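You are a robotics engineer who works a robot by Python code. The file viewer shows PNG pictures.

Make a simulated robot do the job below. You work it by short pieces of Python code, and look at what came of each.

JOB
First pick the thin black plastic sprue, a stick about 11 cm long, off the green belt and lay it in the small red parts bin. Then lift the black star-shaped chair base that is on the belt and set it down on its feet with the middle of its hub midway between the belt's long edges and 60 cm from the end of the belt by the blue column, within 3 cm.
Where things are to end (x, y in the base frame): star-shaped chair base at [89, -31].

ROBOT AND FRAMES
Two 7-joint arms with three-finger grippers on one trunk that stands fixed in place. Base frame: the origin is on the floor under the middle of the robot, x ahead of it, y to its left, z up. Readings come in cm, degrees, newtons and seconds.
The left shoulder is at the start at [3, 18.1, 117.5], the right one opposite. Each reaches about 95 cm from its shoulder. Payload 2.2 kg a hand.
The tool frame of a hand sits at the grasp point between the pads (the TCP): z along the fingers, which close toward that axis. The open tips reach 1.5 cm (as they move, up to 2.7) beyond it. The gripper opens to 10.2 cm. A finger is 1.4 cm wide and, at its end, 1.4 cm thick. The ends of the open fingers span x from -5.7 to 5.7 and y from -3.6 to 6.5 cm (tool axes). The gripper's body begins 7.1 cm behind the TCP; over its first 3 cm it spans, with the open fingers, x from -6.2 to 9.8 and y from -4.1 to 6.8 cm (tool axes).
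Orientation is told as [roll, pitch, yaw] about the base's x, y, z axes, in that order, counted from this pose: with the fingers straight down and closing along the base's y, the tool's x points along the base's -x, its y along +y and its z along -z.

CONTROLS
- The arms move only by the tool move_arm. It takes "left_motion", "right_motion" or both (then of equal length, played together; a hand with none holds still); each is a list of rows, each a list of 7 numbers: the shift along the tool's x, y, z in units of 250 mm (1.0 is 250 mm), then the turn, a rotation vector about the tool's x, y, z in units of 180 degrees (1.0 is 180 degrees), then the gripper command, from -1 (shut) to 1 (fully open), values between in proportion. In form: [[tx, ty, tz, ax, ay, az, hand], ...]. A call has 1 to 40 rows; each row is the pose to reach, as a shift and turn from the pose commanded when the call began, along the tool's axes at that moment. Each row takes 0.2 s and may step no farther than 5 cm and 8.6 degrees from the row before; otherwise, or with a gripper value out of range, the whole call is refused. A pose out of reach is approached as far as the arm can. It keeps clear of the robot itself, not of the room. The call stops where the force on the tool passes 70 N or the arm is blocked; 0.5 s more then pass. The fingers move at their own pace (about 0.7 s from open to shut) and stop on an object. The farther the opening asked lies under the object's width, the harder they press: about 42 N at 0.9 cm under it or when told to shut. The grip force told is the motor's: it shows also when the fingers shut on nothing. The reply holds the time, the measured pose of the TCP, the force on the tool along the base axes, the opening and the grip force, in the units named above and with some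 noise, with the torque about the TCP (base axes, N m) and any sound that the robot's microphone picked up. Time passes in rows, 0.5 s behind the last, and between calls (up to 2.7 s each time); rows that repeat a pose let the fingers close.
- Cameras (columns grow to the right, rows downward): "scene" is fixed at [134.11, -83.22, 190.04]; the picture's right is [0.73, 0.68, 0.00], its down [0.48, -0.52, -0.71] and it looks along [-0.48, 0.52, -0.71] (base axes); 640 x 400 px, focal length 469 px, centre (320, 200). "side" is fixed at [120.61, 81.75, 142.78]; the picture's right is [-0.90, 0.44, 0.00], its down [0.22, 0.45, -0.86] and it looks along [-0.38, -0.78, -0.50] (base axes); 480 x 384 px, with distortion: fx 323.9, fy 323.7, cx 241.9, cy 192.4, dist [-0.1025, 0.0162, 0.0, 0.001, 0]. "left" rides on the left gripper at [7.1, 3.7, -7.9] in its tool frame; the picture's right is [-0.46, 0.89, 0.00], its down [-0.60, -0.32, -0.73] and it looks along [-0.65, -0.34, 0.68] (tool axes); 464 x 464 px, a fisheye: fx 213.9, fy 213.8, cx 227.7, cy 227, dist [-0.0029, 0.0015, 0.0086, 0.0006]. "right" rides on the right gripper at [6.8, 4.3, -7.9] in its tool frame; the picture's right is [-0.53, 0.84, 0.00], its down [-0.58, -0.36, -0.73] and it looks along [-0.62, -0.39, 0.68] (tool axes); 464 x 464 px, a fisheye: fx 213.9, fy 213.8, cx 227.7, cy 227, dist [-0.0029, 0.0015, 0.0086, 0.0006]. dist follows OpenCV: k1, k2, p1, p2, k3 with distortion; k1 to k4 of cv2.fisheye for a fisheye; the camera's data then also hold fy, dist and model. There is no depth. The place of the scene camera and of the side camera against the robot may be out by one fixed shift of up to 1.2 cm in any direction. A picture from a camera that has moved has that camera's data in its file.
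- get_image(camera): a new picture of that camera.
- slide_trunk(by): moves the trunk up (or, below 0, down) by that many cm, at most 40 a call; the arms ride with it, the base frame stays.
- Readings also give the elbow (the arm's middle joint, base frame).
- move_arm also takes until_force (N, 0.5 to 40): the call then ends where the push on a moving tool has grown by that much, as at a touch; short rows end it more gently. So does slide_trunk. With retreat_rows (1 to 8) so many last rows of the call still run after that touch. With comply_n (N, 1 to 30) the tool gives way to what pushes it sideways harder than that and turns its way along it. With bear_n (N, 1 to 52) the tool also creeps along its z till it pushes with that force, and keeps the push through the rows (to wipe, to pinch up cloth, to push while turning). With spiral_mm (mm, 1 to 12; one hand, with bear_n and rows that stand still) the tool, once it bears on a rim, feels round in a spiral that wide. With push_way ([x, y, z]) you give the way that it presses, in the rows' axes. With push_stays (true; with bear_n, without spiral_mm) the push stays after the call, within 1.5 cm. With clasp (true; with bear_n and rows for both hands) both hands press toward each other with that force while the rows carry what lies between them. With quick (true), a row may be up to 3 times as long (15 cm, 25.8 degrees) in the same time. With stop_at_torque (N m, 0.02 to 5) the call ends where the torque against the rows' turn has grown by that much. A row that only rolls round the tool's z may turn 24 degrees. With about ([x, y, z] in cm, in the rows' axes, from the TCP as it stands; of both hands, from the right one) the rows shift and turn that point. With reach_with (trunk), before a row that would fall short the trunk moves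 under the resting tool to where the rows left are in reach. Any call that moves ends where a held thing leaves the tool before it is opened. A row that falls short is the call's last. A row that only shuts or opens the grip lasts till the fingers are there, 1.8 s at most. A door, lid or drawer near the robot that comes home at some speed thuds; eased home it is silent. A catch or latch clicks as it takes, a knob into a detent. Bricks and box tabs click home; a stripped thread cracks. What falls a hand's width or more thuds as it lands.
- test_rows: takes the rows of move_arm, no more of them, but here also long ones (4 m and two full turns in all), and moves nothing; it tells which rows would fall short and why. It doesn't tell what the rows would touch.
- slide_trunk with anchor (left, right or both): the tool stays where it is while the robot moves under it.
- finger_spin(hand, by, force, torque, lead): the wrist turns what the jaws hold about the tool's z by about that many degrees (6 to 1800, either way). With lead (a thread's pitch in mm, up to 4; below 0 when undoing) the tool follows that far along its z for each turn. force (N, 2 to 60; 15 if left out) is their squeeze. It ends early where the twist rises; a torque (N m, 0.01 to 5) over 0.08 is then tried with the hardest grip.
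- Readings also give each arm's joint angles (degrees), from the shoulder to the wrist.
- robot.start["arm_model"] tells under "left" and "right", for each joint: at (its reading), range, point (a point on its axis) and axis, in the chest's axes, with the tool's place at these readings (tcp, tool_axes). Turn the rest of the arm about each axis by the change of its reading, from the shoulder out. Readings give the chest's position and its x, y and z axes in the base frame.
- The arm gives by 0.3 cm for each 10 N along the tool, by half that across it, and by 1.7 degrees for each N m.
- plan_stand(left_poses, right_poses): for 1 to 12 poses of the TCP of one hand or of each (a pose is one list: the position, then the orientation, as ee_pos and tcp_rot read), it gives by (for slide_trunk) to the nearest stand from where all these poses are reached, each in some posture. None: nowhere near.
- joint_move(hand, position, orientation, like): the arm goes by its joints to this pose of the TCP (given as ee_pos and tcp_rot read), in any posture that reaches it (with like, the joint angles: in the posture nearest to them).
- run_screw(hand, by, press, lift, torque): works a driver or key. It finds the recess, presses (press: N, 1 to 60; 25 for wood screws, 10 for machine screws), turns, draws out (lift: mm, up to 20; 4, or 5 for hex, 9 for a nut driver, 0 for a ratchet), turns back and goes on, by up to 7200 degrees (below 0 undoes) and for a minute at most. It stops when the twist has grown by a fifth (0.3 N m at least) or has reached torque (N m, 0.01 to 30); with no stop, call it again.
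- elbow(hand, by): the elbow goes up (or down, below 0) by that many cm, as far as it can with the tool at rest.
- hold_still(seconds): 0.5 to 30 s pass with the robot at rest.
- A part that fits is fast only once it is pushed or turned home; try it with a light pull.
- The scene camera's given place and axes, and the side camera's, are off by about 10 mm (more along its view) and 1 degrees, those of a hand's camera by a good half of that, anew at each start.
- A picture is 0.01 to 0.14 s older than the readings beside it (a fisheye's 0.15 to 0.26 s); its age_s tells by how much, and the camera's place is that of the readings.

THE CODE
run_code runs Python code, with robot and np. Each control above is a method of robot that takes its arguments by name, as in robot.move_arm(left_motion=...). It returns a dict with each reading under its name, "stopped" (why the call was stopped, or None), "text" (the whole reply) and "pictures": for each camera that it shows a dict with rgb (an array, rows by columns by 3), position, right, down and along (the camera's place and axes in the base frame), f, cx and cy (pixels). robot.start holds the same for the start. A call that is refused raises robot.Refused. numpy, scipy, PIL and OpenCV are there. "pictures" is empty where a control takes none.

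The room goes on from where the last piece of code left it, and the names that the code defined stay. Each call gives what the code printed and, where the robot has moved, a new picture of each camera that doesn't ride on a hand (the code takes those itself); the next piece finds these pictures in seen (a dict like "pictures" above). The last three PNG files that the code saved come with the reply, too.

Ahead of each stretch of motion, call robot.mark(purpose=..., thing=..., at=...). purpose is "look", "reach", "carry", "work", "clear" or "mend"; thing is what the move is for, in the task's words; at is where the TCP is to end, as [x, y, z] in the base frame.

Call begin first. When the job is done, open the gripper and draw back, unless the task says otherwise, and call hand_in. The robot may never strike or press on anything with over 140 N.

Request:
begin()

```text
The code runs in /workdir/runs/start0.
clock: 0.0
left_ee_pos: [49.5, -0.85, 122.37]
left_tcp_rot: [-0.1, 0.0, -0.1]
left_wrist_force: [0.6, -0.6, 0.0]
left_ft_torque: [0.0, -0.02, -0.02]
left_width: 10.0
left_finger_force: 0.1
left_joint angles: [-30.4, 25.0, 5.4, 84.9, -17.8, 75.7, 36.5]
left_elbow: [20.75, 18.9, 150.59]
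right_ee_pos: [42.32, -49.18, 123.25]
right_tcp_rot: [0.2, 0.1, 0.0]
right_wrist_force: [-0.5, 0.2, -0.4]
right_ft_torque: [0.02, -0.02, 0.01]
right_width: 9.95
right_finger_force: 0.1
right_joint angles: [26.1, 3.2, 9.0, 81.4, -18.3, 77.8, -23.5]
right_elbow: [10.82, -34.25, 150.12]
trunk travel left (down, up): [-25.9, 28.1]
chest position: [0.39, -0.34, 117.23]
chest axes: [[1.0, -0.0004, -0.0026], [0.0004, 1.0, 0.0014], [0.0026, -0.0014, 1.0]]
at 0 s; pictures: scene, side
```

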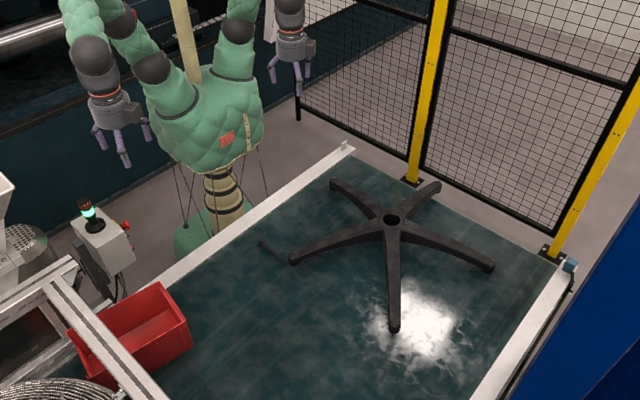

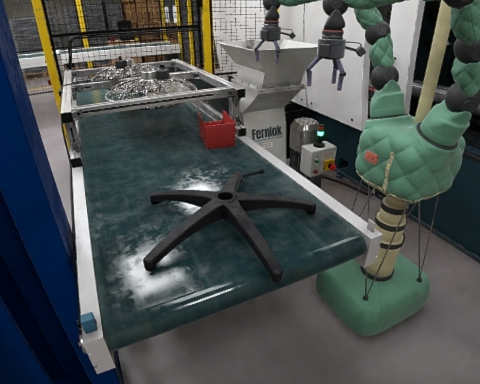

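```python
import numpy as np, cv2
from PIL import Image
S=robot.start
print(S.keys())
print(S['arm_model'])
for k,v in S['pictures'].items():
    print(k,{a:(b if a!='rgb' else b.shape) for a,b in v.items()})
def save(p,name,s=2,box=None):
    im=p['rgb'] if isinstance(p,dict) else p
    im=Image.fromarray(np.asarray(im).astype(np.uint8))
    if box: im=im.crop(box)
    im=im.resize((int(im.width*s),int(im.height*s)),Image.LANCZOS); im.save(name)
save(S['pictures']['scene'],'a.png',2.5)
save(S['pictures']['side'],'b.png',3)
```

```text
dict_keys(['stopped', 'text', 'clock', 'left_ee_pos', 'left_tcp_rot', 'left_wrist_force', 'left_ft_torque', 'left_width', 'left_finger_force', 'left_joint angles', 'left_elbow', 'right_ee_pos', 'right_tcp_rot', 'right_wrist_force', 'right_ft_torque', 'right_width', 'right_finger_force', 'right_joint angles', 'right_elbow', 'trunk travel left (down, up)', 'chest position', 'chest axes', 'pictures', 'arm_model'])
{'left': {'at': [-30.44, 25.01, 5.43, 84.91, -17.77, 75.67, 36.48], 'range': [[-129.0, 129.0], [-84.0, 118.0], [-26.0, 95.0], [2.0, 147.0], [-164.0, 164.0], [-115.0, 115.0], [-172.0, 172.0]], 'point': [[2.73, 12.53, -15.61], [2.69, 18.29, 0.12], [9.47, 20.37, 17.44], [20.43, 19.19, 33.04], [30.45, 13.22, 33.88], [48.78, -0.35, 28.18], [48.81, -0.37, 21.18]], 'axis': [[-0.0025, 0.3442, 0.9389], [0.5074, 0.8095, -0.2955], [0.5074, 0.8095, -0.2955], [0.5074, 0.8095, -0.2955], [-0.7798, 0.5772, 0.2423], [0.5951, 0.8037, 0.0006], [-0.0046, 0.0027, 1.0]], 'slides': [False, False, False, False, False, False, False], 'tcp': [48.88, -0.41, 5.33], 'tool_axes': [[-1.0, 0.0006, -0.0046], [0.0006, 1.0, -0.0027], [0.0046, -0.0027, -1.0]]}, 'right': {'at': [26.06, 3.2, 9.03, 81.43, -18.34, 77.77, -23.49], 'range': [[-129.0, 129.0], [-84.0, 118.0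], [-26.0, 95.0], [2.0, 147.0], [-164.0, 164.0], [-115.0, 115.0], [-172.0, 172.0]], 'point': [[2.73, -12.24, -15.58], [2.69, -17.96, 0.17], [3.59, -24.77, 17.58], [10.45, -33.92, 32.88], [20.57, -39.63, 34.12], [41.66, -48.8, 29.25], [41.69, -48.81, 22.25]], 'axis': [[0.0025, 0.3416, -0.9399], [0.4385, 0.8443, 0.308], [0.4385, 0.8443, 0.308], [0.4385, 0.8443, 0.308], [0.8971, -0.3902, -0.2074], [0.3989, 0.917, 0.0001], [0.0043, -0.0017, -1.0]], 'slides': [False, False, False, False, False, False, False], 'tcp': [41.75, -48.84, 6.4], 'tool_axes': [[-1.0, 0.0004, -0.0043], [0.0004, 1.0, -0.0017], [0.0043, -0.0017, -1.0]]}}
scene {'position': array([134.11, -83.22, 190.04]), 'right': array([0.7327, 0.6805, 0.    ]), 'down': array([ 0.4817, -0.5187, -0.7063]), 'along': array([-0.4807,  0.5175, -0.7079]), 'f': 469.1, 'cx': 320.0, 'cy': 200.0, 'age_s': 0.035, 'rgb': (400, 640, 3)}
right {'position': array([ 35.68, -44.9 , 131.19]), 'right': array([5.352e-01, 8.448e-01, 3.000e-04]), 'down': array([ 0.5776, -0.3662,  0.7296]), 'along': array([ 0.6165, -0.3903, -0.6838]), 'f': 213.9, 'cx': 227.7, 'cy': 227.0, 'fy': 213.8, 'dist': array([-0.0029,  0.0015,  0.0086,  0.0006]), 'model': 'fisheye', 'age_s': 0.196, 'rgb': (464, 464, 3)}
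left {'position': array([ 42.39,   2.9 , 130.22]), 'right': array([ 0.4658,  0.8849, -0.0009]), 'down': array([ 0.6036, -0.3169,  0.7316]), 'along': array([ 0.647 , -0.3414, -0.6818]), 'f': 213.9, 'cx': 227.7, 'cy': 227.0, 'fy': 213.8, 'dist': array([-0.0029,  0.0015,  0.0086,  0.0006]), 'model': 'fisheye', 'age_s': 0.25, 'rgb': (464, 464, 3)}
side {'position': array([120.61,  81.75, 142.78]), 'right': array([-0.8976,  0.4409,  0.    ]), 'down': array([ 0.2219,  0.4518, -0.8641]), 'along': array([-0.3809, -0.7755, -0.5034]), 'f': 323.9, 'cx': 241.9, 'cy': 192.4, 'fy': 323.7, 'dist': array([-0.1025,  0.0162,  0.    ,  0.001 ,  0.    ]), 'model': 'radial', 'age_s': 0.024, 'rgb': (384, 480, 3)}
at 0 s; pictures: a.png, b.png
```

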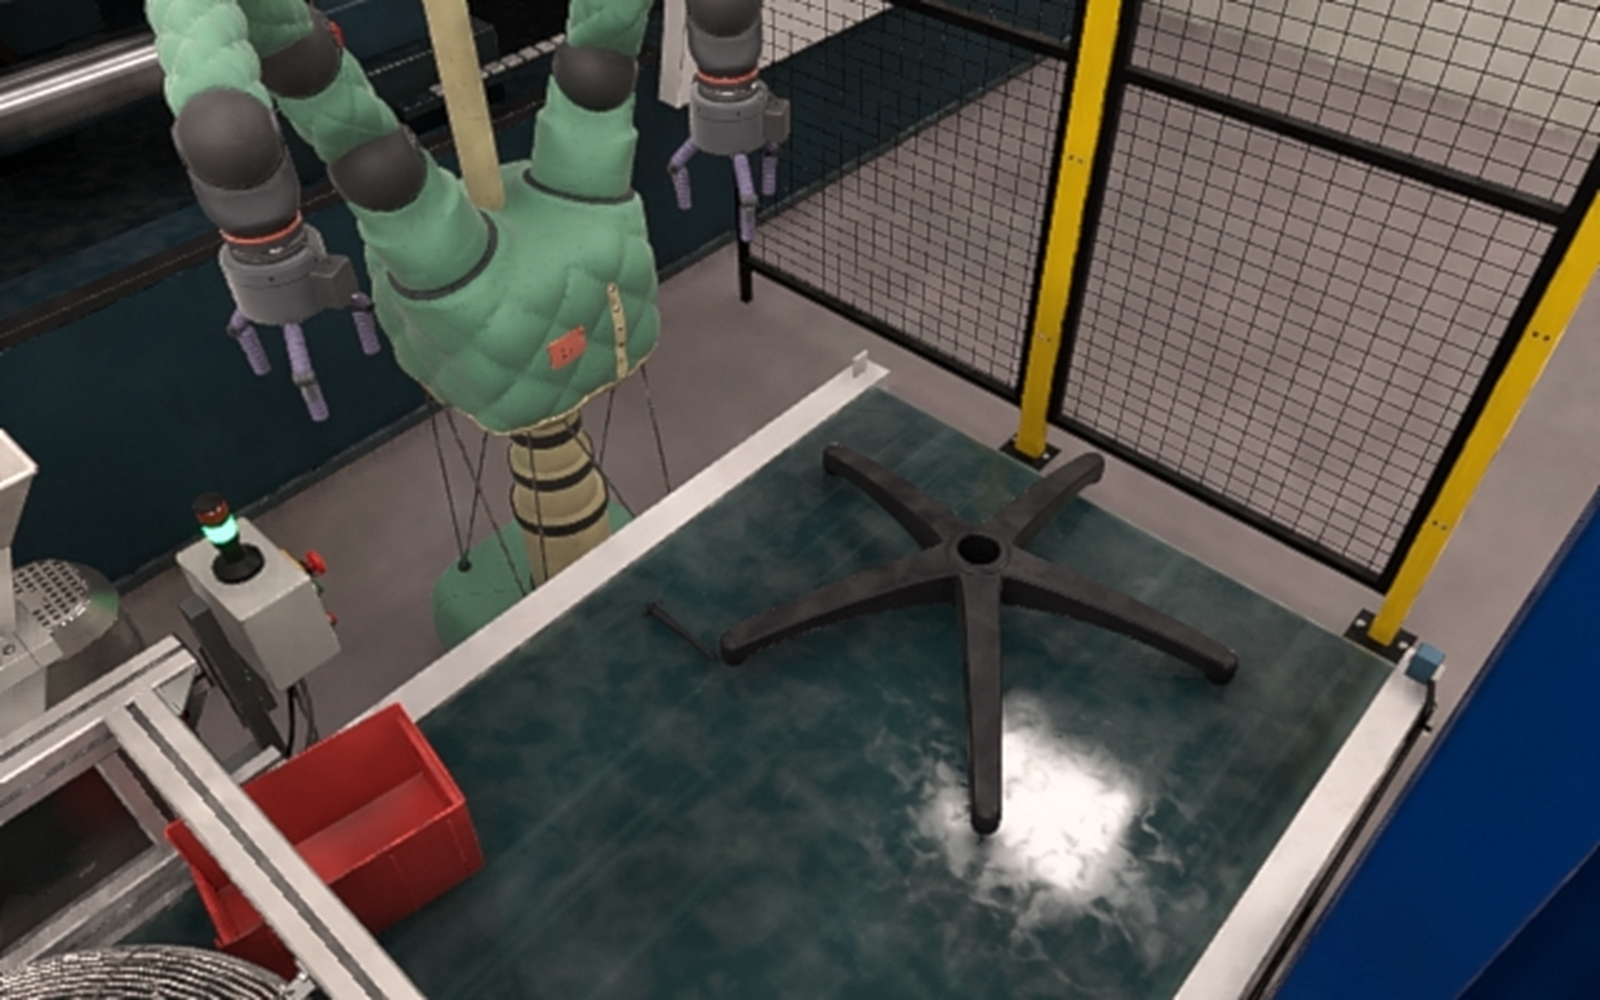

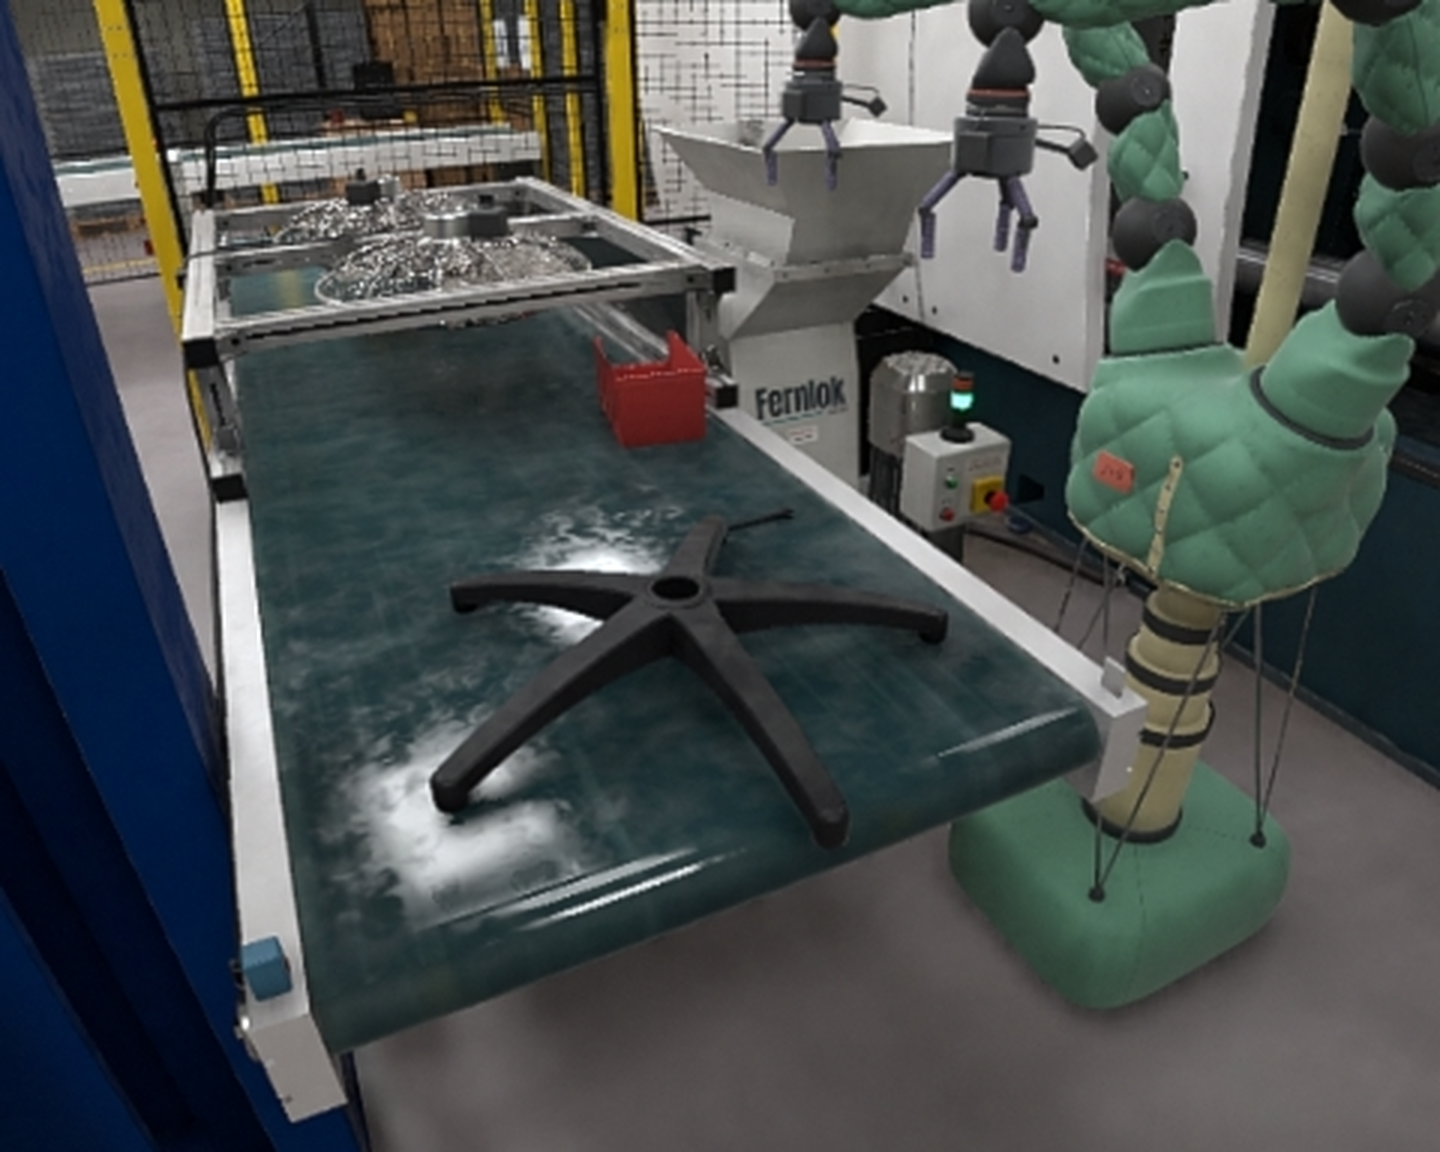

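```python
save(S['pictures']['left'],'a.png',2.5)
save(S['pictures']['right'],'b.png',2.5)
```

```text
at 0 s; pictures: a.png, b.png
```

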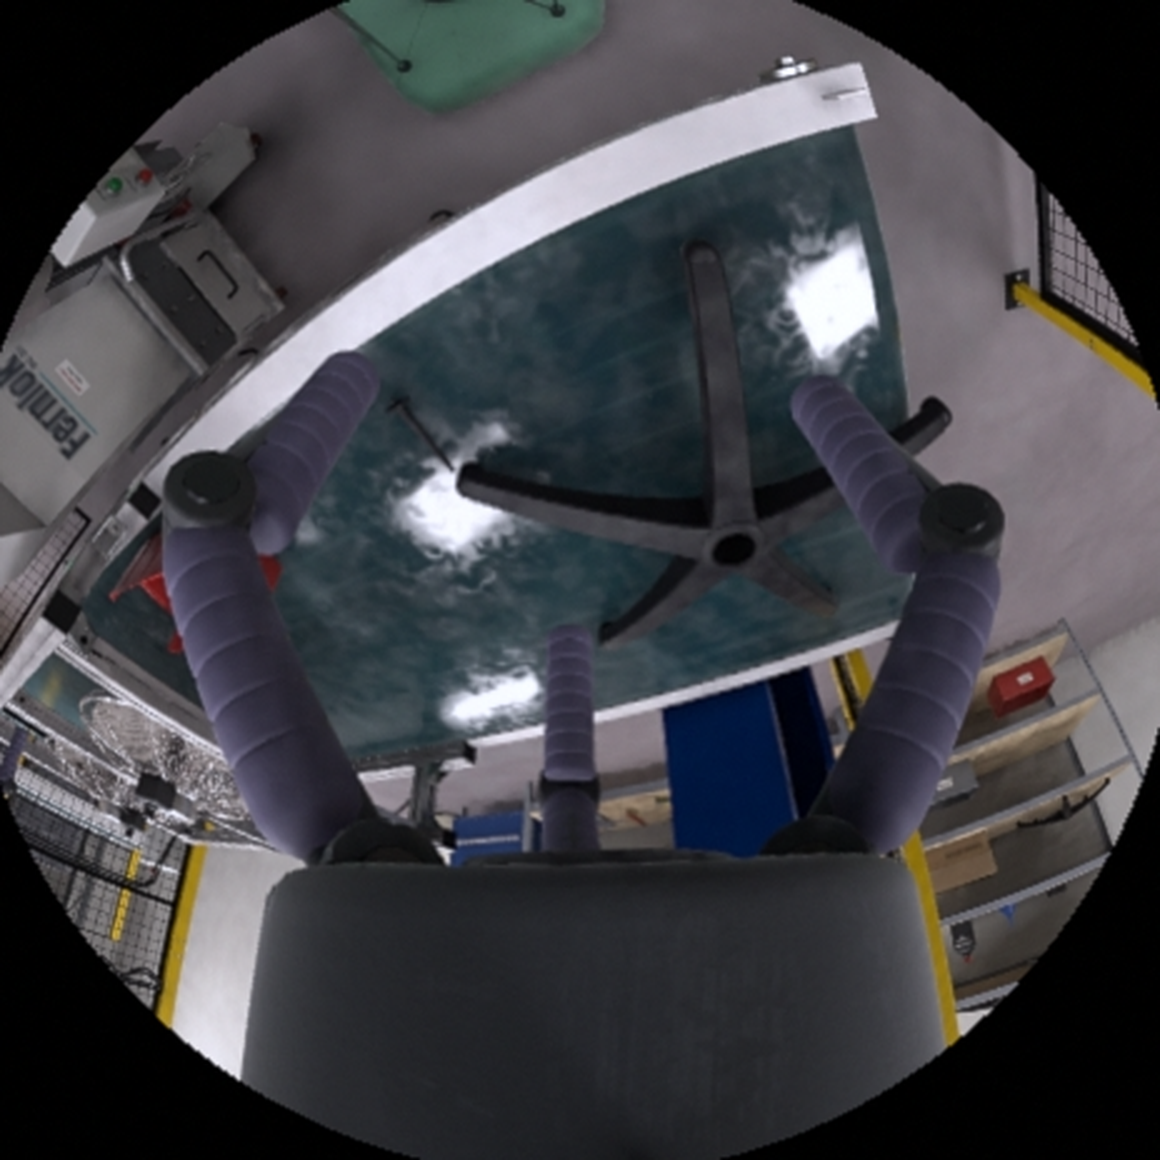

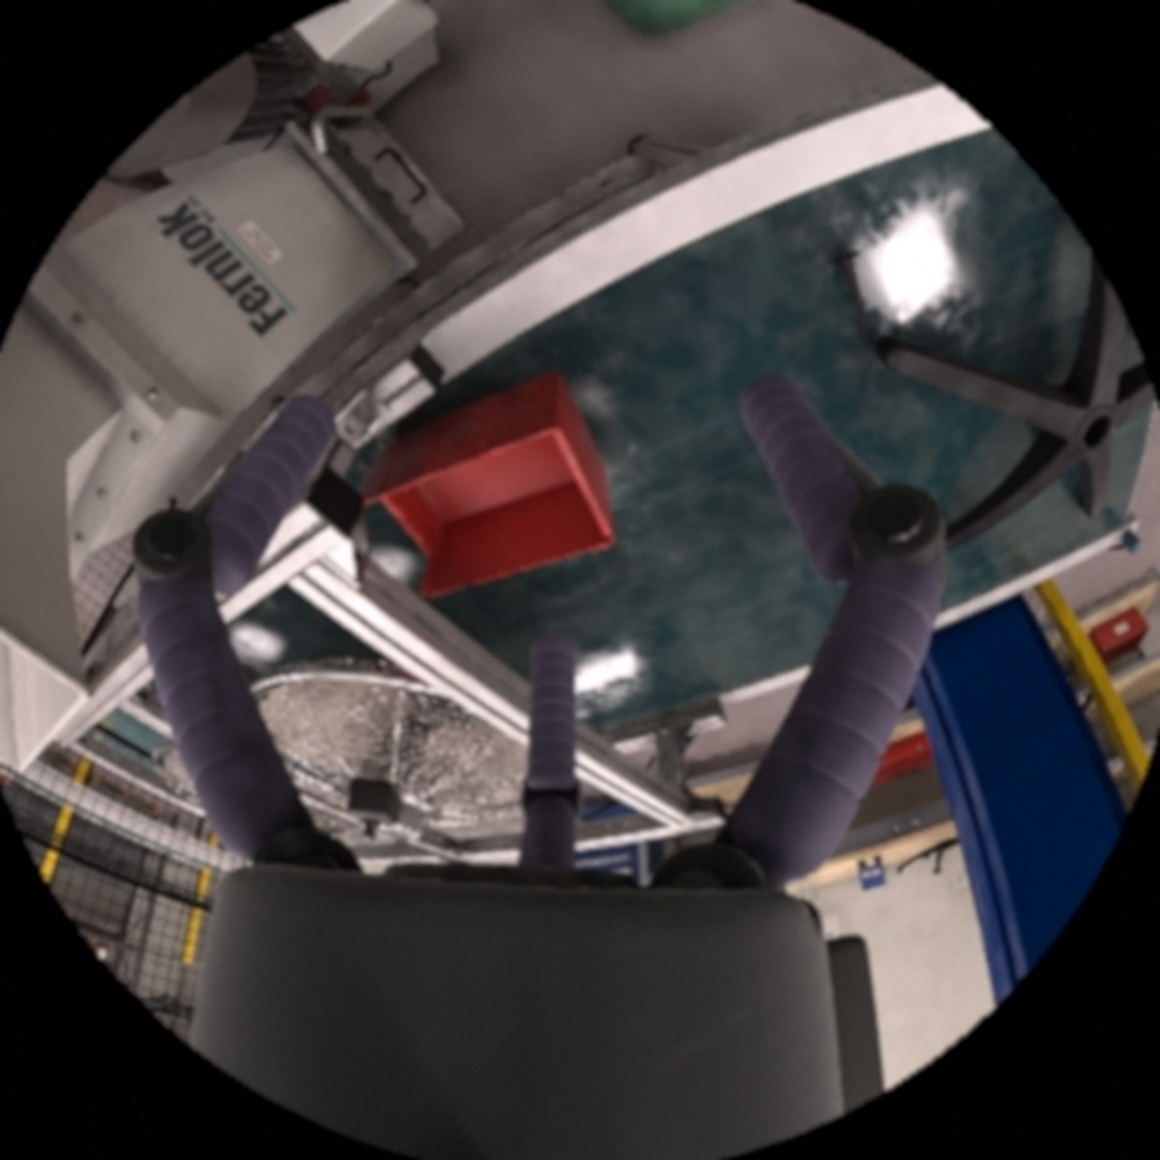

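```python
def ray(p,u,v):
    fx=p['f']; fy=p.get('fy',fx)
    K=np.array([[fx,0,p['cx']],[0,fy,p['cy']],[0,0,1.]])
    pt=np.array([[[u,v]]],float)
    m=p.get('model')
    if m=='fisheye':
        x=(u-p['cx'])/fx;y=(v-p['cy'])/fy; rd=np.hypot(x,y); th=rd;k=p['dist']
        for i in range(20): th=rd/(1+k[0]*th**2+k[1]*th**4+k[2]*th**6+k[3]*th**8)
        c=np.array([np.sin(th)*x/max(rd,1e-9),np.sin(th)*y/max(rd,1e-9),np.cos(th)])
    elif m=='radial':
        q=cv2.undistortPoints(pt,K,np.array(p['dist'],float))[0,0]; c=np.array([q[0],q[1],1])
    else: c=np.array([(u-p['cx'])/fx,(v-p['cy'])/fy,1])
    d=c[0]*np.array(p['right'])+c[1]*np.array(p['down'])+c[2]*np.array(p['along'])
    return np.array(p['position'],float),d/np.linalg.norm(d)
def proj(p,X):
    d=np.array(X,float)-p['position']; c=np.array([d@p['right'],d@p['down'],d@p['along']])
    fx=p['f']; fy=p.get('fy',fx); m=p.get('model')
    if m=='fisheye':
        r=np.hypot(c[0],c[1]); th=np.arctan2(r,c[2]);k=p['dist']
        rd=th*(1+k[0]*th**2+k[1]*th**4+k[2]*th**6+k[3]*th**8); x,y=rd*c[0]/r,rd*c[1]/r
    else:
        x,y=c[0]/c[2],c[1]/c[2]
        if m=='radial':
            k1,k2,p1,p2,k3=p['dist']; r2=x*x+y*y; s=1+k1*r2+k2*r2**2+k3*r2**3
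            x,y=x*s+2*p1*x*y+p2*(r2+2*x*x),y*s+p1*(r2+2*y*y)+2*p2*x*y
    return np.array([p['cx']+fx*x,p['cy']+fy*y])
def tri(obs):
    A=np.zeros((3,3));b=np.zeros(3);R=[]
    for p,u,v in obs:
        o,d=ray(p,u,v);M=np.eye(3)-np.outer(d,d);A+=M;b+=M@o;R.append((o,M))
    X=np.linalg.solve(A,b)
    return X,[round(float(np.linalg.norm(M@(X-o))),2) for o,M in R]
def onz(p,u,v,z):
    o,d=ray(p,u,v); return o+d*(z-o[2])/d[2]
def avg(cam,n=6):
    ims=[];p=None
    for i in range(n):
        r=robot.get_image(camera=cam); p=r['pictures'][cam]; ims.append(p['rgb'].astype(float))
    p=dict(p); p['rgb']=np.mean(ims,0); return p
def crop(p,name,box,s=8,gam=1.0,grid=10,marks=None):
    im=np.clip(255*(np.asarray(p['rgb'],float)/255)**gam,0,255).astype(np.uint8)
    x0,y0,x1,y1=box
    c=cv2.resize(im[y0:y1,x0:x1],None,fx=s,fy=s,interpolation=cv2.INTER_CUBIC)
    c=np.ascontiguousarray(c)
    if grid:
        for x in range((x0//grid+1)*grid,x1,grid):
            X=int((x-x0+.5)*s); cv2.line(c,(X,0),(X,8),(255,255,0),1); cv2.putText(c,str(x),(X-12,20),0,0.4,(255,255,0),1)
            for y in range((y0//grid+1)*grid,y1,grid):
                Y=int((y-y0+.5)*s); cv2.circle(c,(X,Y),1,(255,255,0),-1)
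        for y in range((y0//grid+1)*grid,y1,grid):
            Y=int((y-y0+.5)*s); cv2.putText(c,str(y),(0,Y+4),0,0.4,(255,255,0),1)
    if marks is not None:
        for m in marks:
            u,v=proj(p,m); cv2.circle(c,(int((u-x0+.5)*s),int((v-y0+.5)*s)),3,(255,0,255),1)
    Image.fromarray(c).save(name)
P0={c:avg(c) for c in ['scene','side','left','right']}
crop(P0['scene'],'a.png',(240,160,510,345),5,0.6)
crop(P0['side'],'b.png',(130,155,330,295),7,0.6)
crop(P0['left'],'c.png',(140,80,390,270),5,0.6)
print(robot.get_image(camera='scene')['text'])
```

```text
taken
at 0 s; pictures: a.png, b.png, c.png
```

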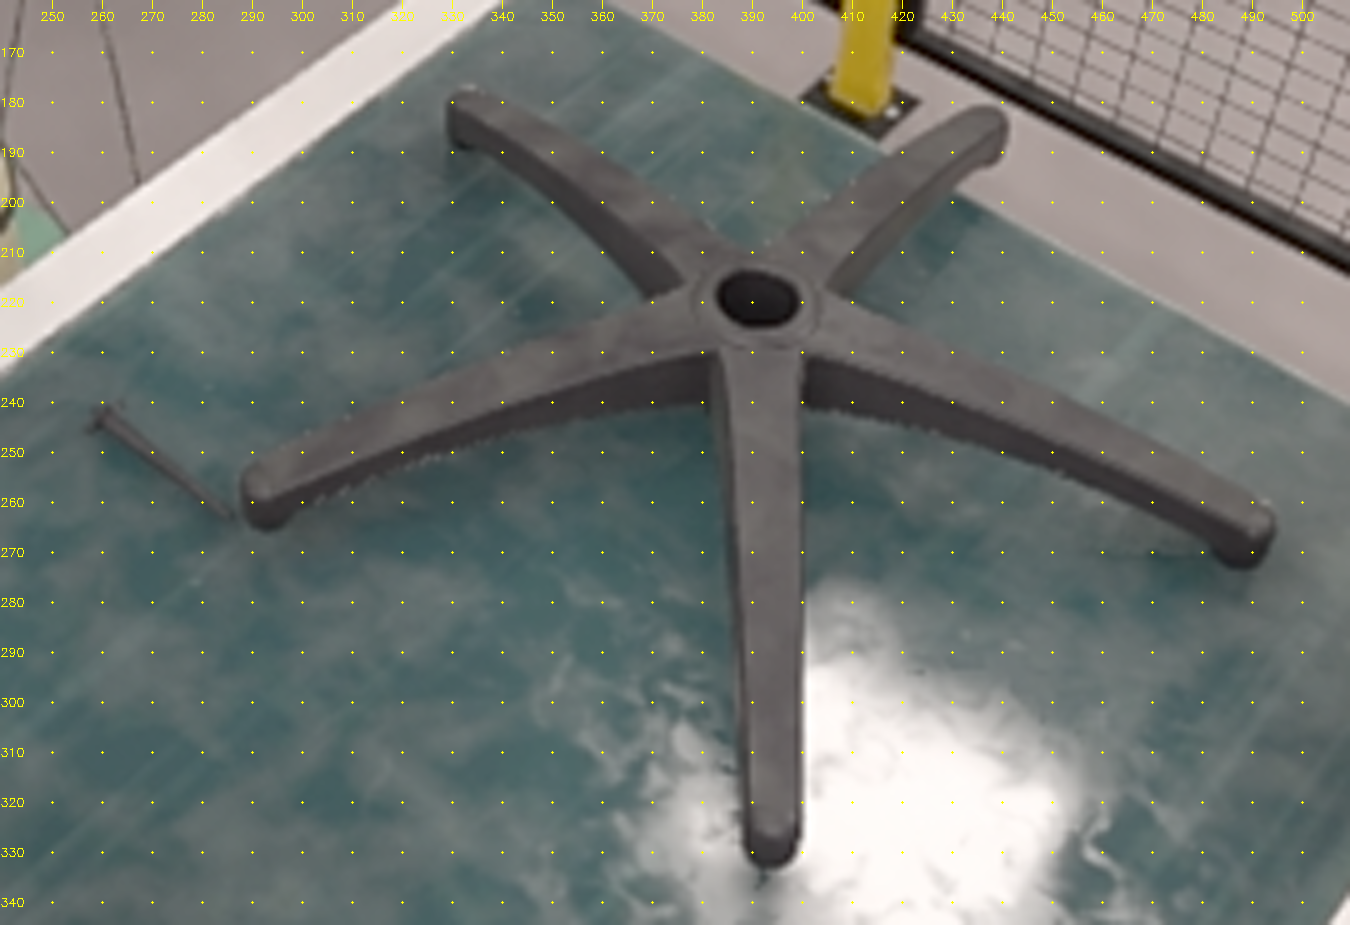

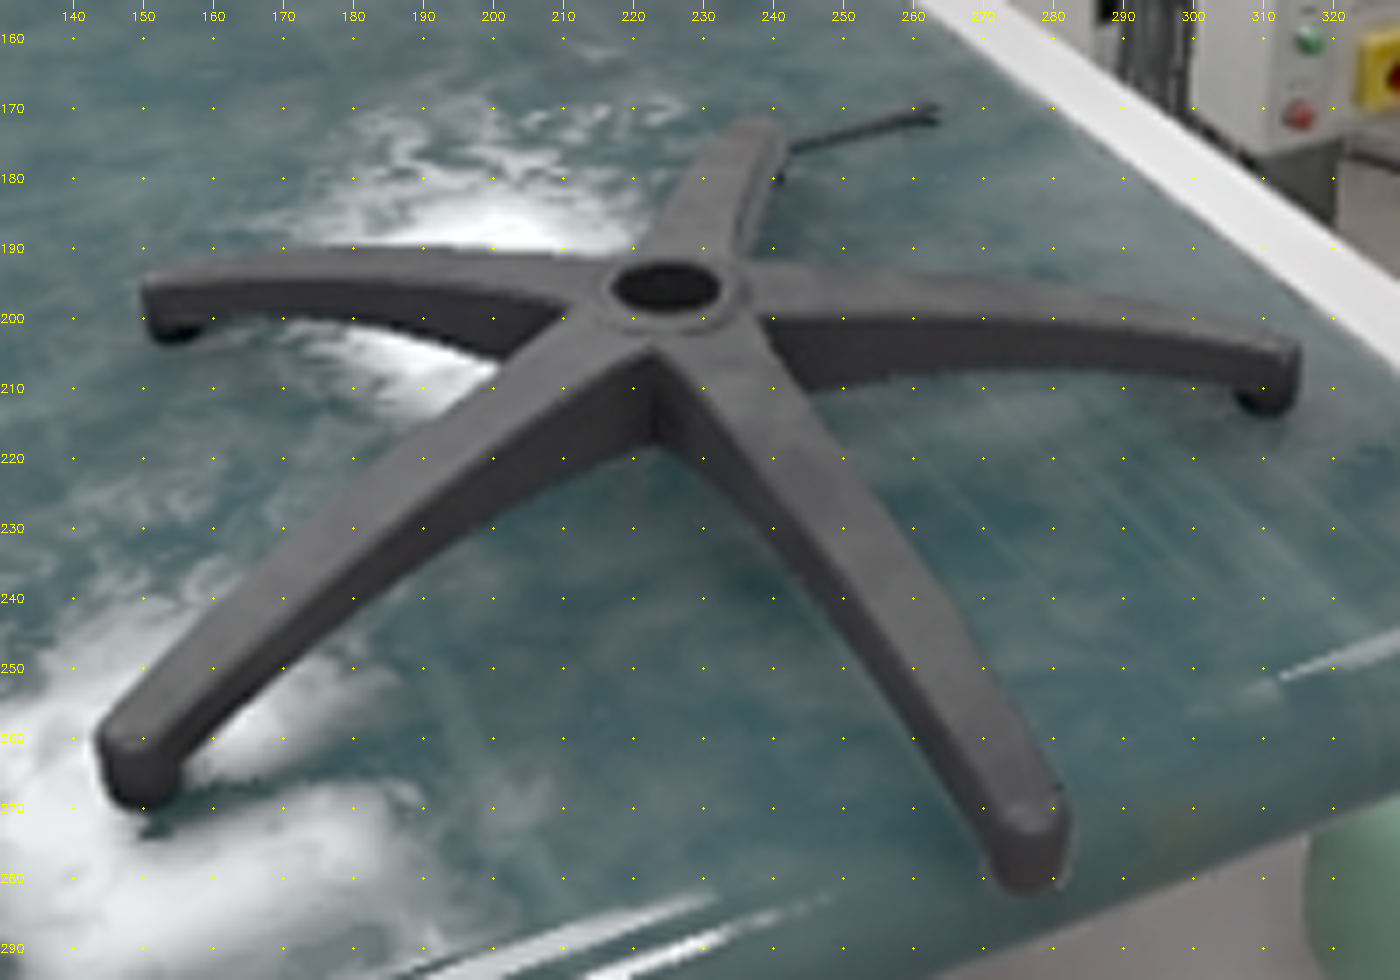

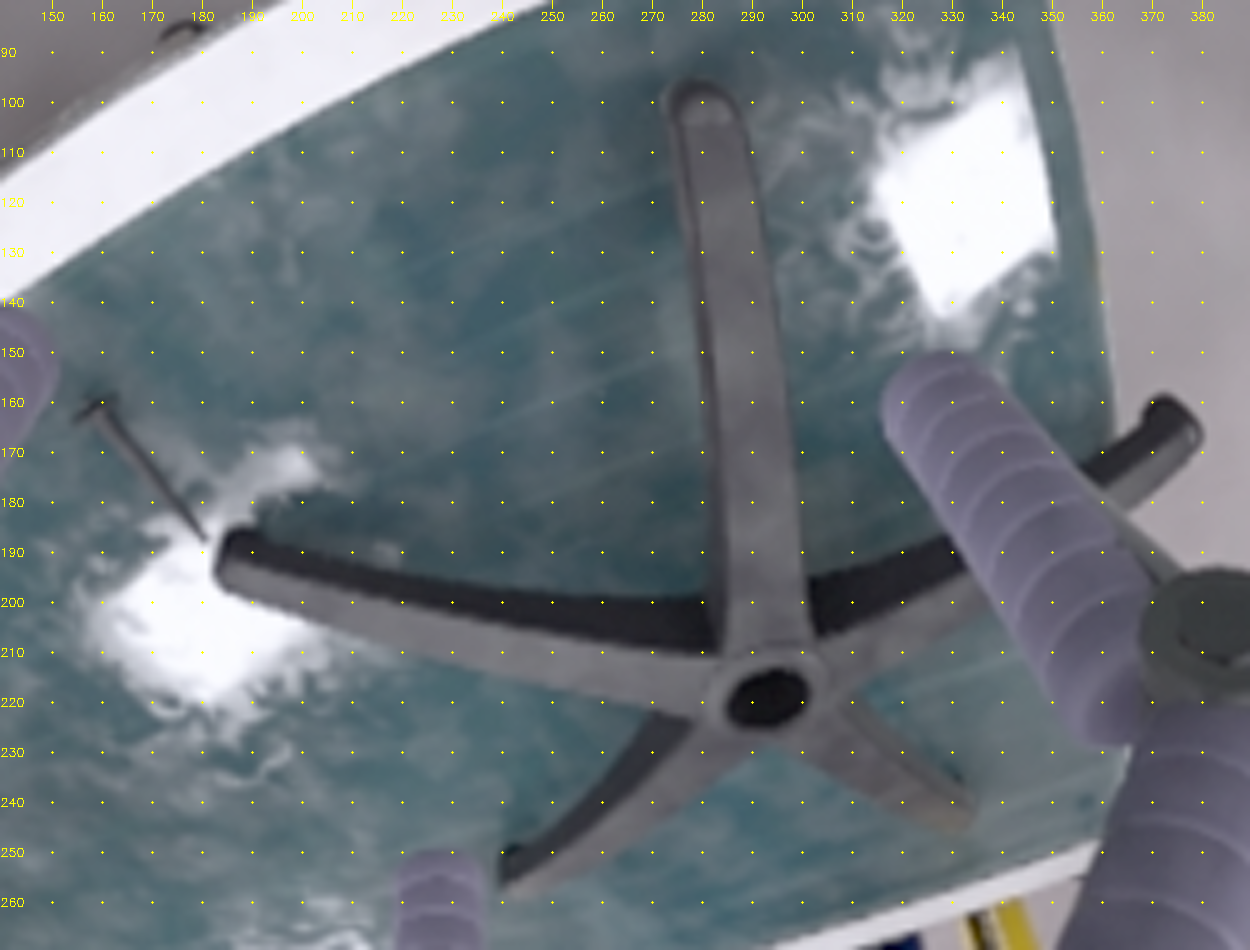

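```python
sc,sd,L,Rr=P0['scene'],P0['side'],P0['left'],P0['right']
print('hub',tri([(sc,391,219.3),(sd,224.7,195.5),(L,293,219.2),(Rr,438.3,171.3)]))
print('sprue head',tri([(sc,260,242.5),(sd,262,171),(L,159,161.2),(Rr,338,103)]))
print('sprue tip',tri([(sc,286,263),(L,180.7,187.5)]))
print('tipA (toward sprue)',tri([(sc,292.5,256),(sd,237.5,173.5),(L,187,194.5)]))
print('tipB',tri([(sc,333.5,180),(sd,311,204),(L,281,103)]))
print('tipC',tri([(sc,436.5,184.5),(sd,277,270),(L,377,168)]))
print('tipD',tri([(sc,489.5,263.5),(sd,149,258.5),(L,331,243.5)]))
print('tipE',tri([(sc,394,323),(sd,154,194.5),(L,243,257)]))
crop(P0['scene'],'a.png',(0,240,220,400),6,0.7)
crop(P0['side'],'b.png',(170,70,290,170),10,0.7)
crop(P0['right'],'c.png',(110,70,464,290),4,0.7)
```

```text
hub (array([86.32900542, -0.52152405, 89.63195924]), [0.84, 0.15, 0.56, 0.36])
sprue head (array([ 57.98820917, -27.30062135,  79.85602131]), [1.06, 0.73, 0.58, 0.6])
sprue tip (array([ 69.12298674, -27.64603539,  78.48195284]), [0.28, 0.28])
tipA (toward sprue) (array([ 70.21158029, -25.85330692,  81.9838322 ]), [0.61, 0.64, 0.64])
tipB (array([57.3401939 ,  7.10971405, 82.23758739]), [1.07, 0.54, 1.04])
tipC (array([84.57459124, 29.10601798, 82.33954064]), [1.18, 0.15, 1.16])
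tipD (array([114.0814981 ,  10.05606621,  82.54923381]), [0.45, 0.11, 0.46])
tipE (array([105.15995126, -23.92147554,  82.50186665]), [0.41, 0.38, 0.41])
at 0 s; pictures: a.png, b.png, c.png
```

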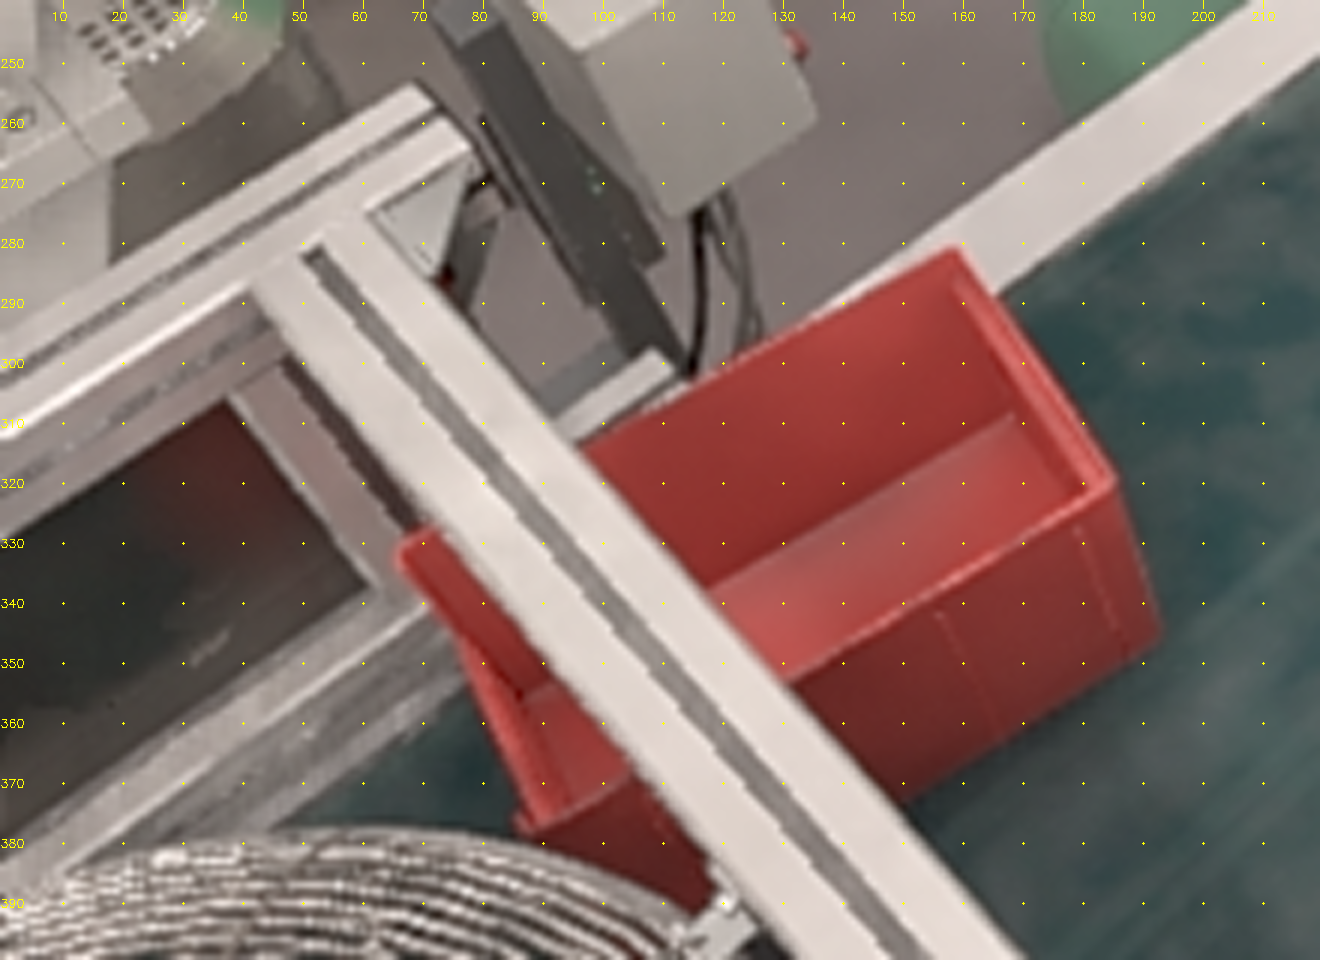

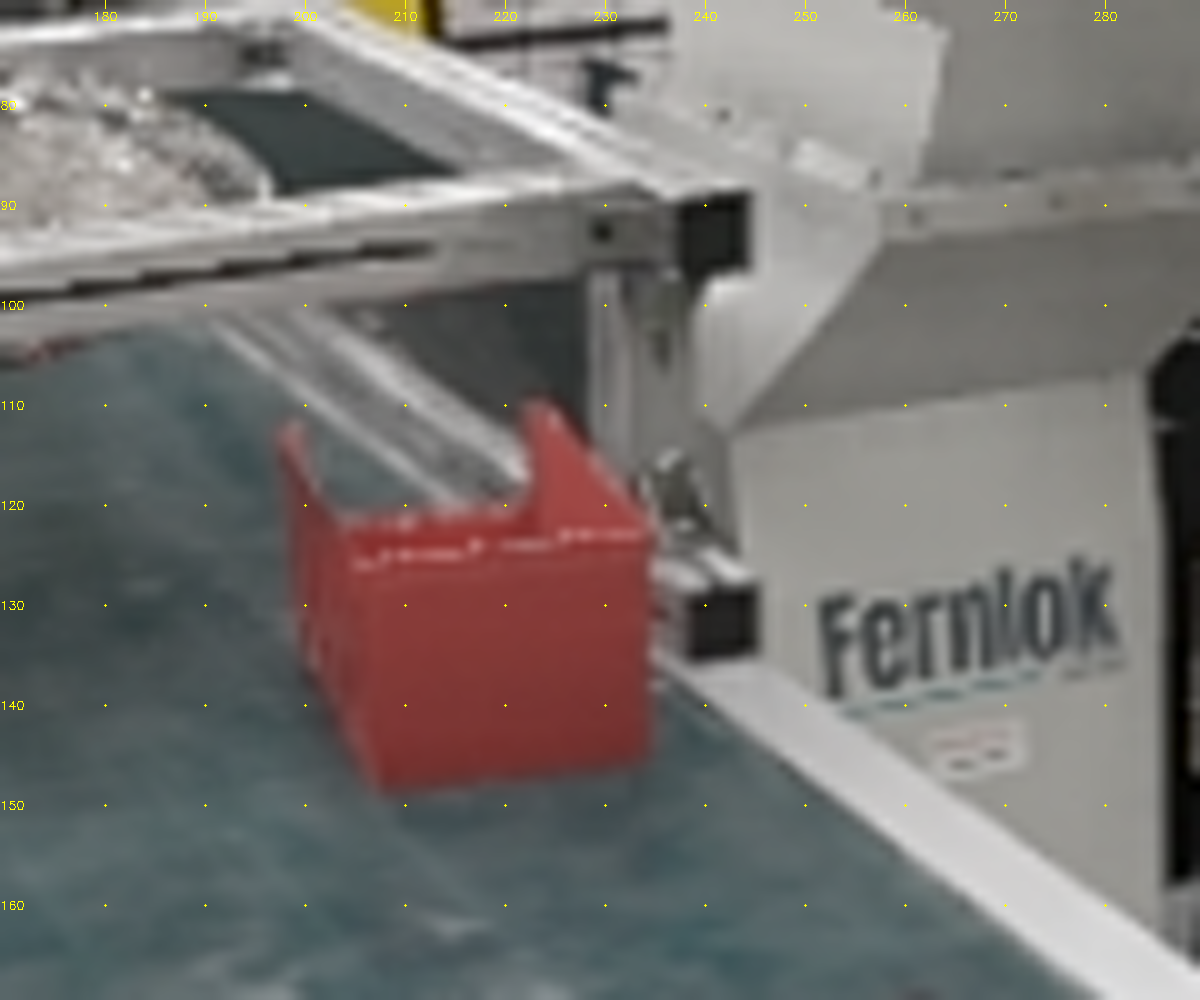

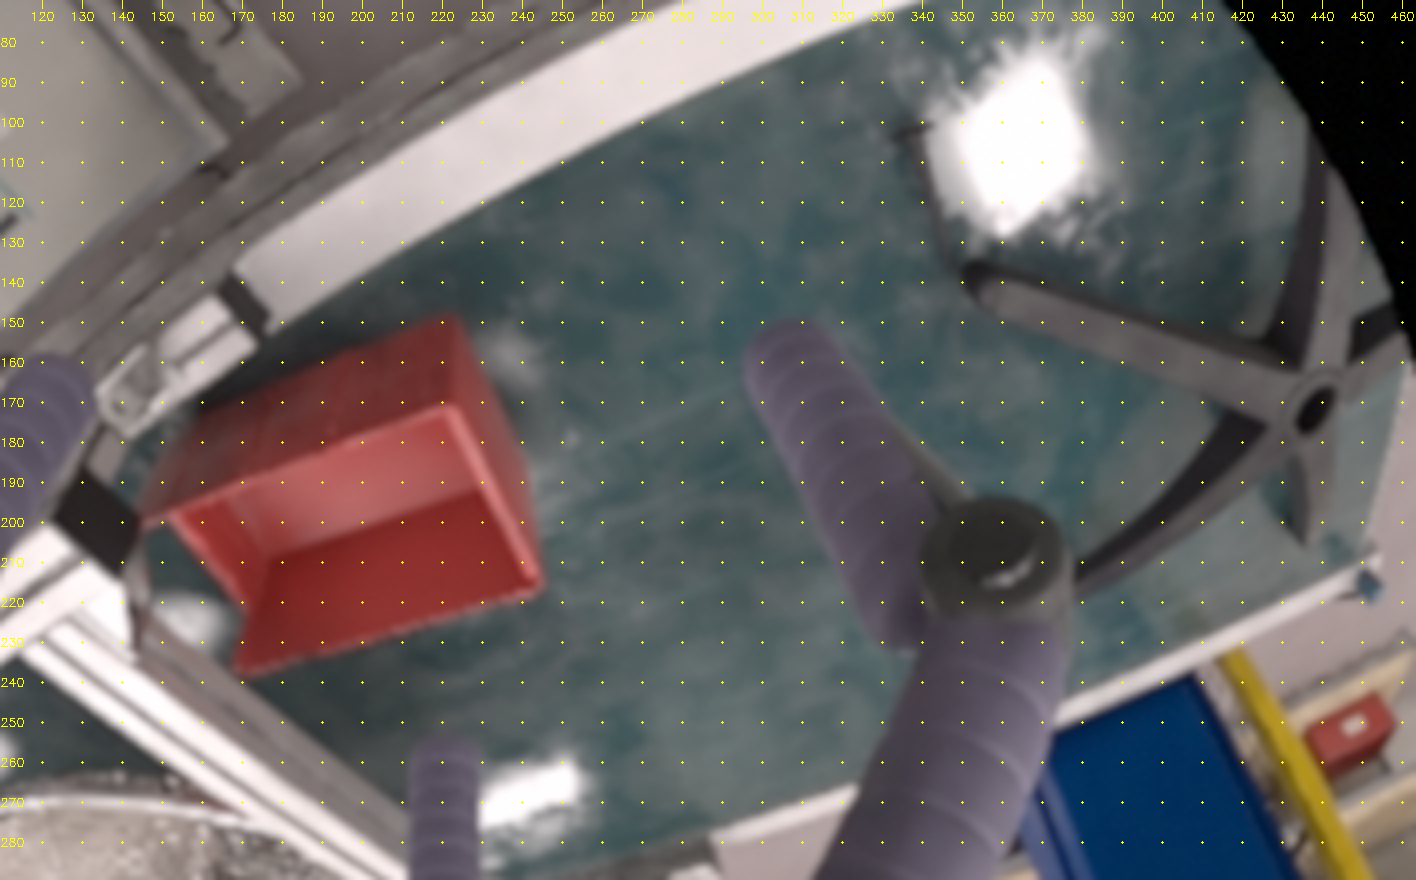

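```python
B={'t_near_p':[(sc,158.5,280.5),(sd,234.7,122.3),(Rr,223.5,169.5)],
't_far_p':[(sc,185.5,319.5),(sd,204.5,126.3),(Rr,245.5,217)],
't_near_m':[(sc,66,330),(sd,223.5,109.5),(Rr,145,200.5)],
't_far_m':[(sc,85.5,377.5),(sd,198.3,111.8),(Rr,168,238)],
'b_far_p':[(sc,193,345),(sd,207,149.2)],
'b_near_p':[(sd,234.3,145.5),(Rr,223.5,147.5)],
'frame_top_outer':[(sc,68.5,253.5),(sd,244.5,88.7),(Rr,123,198)],
'frame_top_inner':[(sc,78.5,263.5),(sd,237,89.5),(Rr,139,212)],
}
for k,v in B.items(): print(k,tri(v))
crop(P0['scene'],'a.png',(70,0,370,190),4,0.7)
crop(P0['side'],'b.png',(240,0,380,110),9,0.7)
crop(P0['scene'],'c.png',(440,200,620,400),5,0.7)
```

```text
t_near_p (array([ 55.8164919 , -59.37813796,  91.55768862]), [1.05, 1.01, 0.72])
t_far_p (array([ 70.65620478, -61.8342108 ,  91.59312714]), [0.46, 0.46, 0.23])
t_near_m (array([ 52.24082861, -81.72100866,  91.51817193]), [1.09, 1.38, 1.36])
t_far_m (array([ 66.01264174, -85.00212948,  91.77620874]), [0.93, 0.98, 0.21])
b_far_p (array([ 69.99037385, -62.42476891,  79.2383991 ]), [0.61, 0.61])
b_near_p (array([ 55.75716314, -58.8900072 ,  80.28586285]), [0.11, 0.11])
frame_top_outer (array([ 43.96988265, -72.5041492 , 104.27216091]), [0.9, 1.13, 0.57])
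frame_top_inner (array([ 48.23972144, -72.45594151, 104.23541901]), [0.93, 1.13, 0.5])
at 0 s; pictures: a.png, b.png, c.png
```

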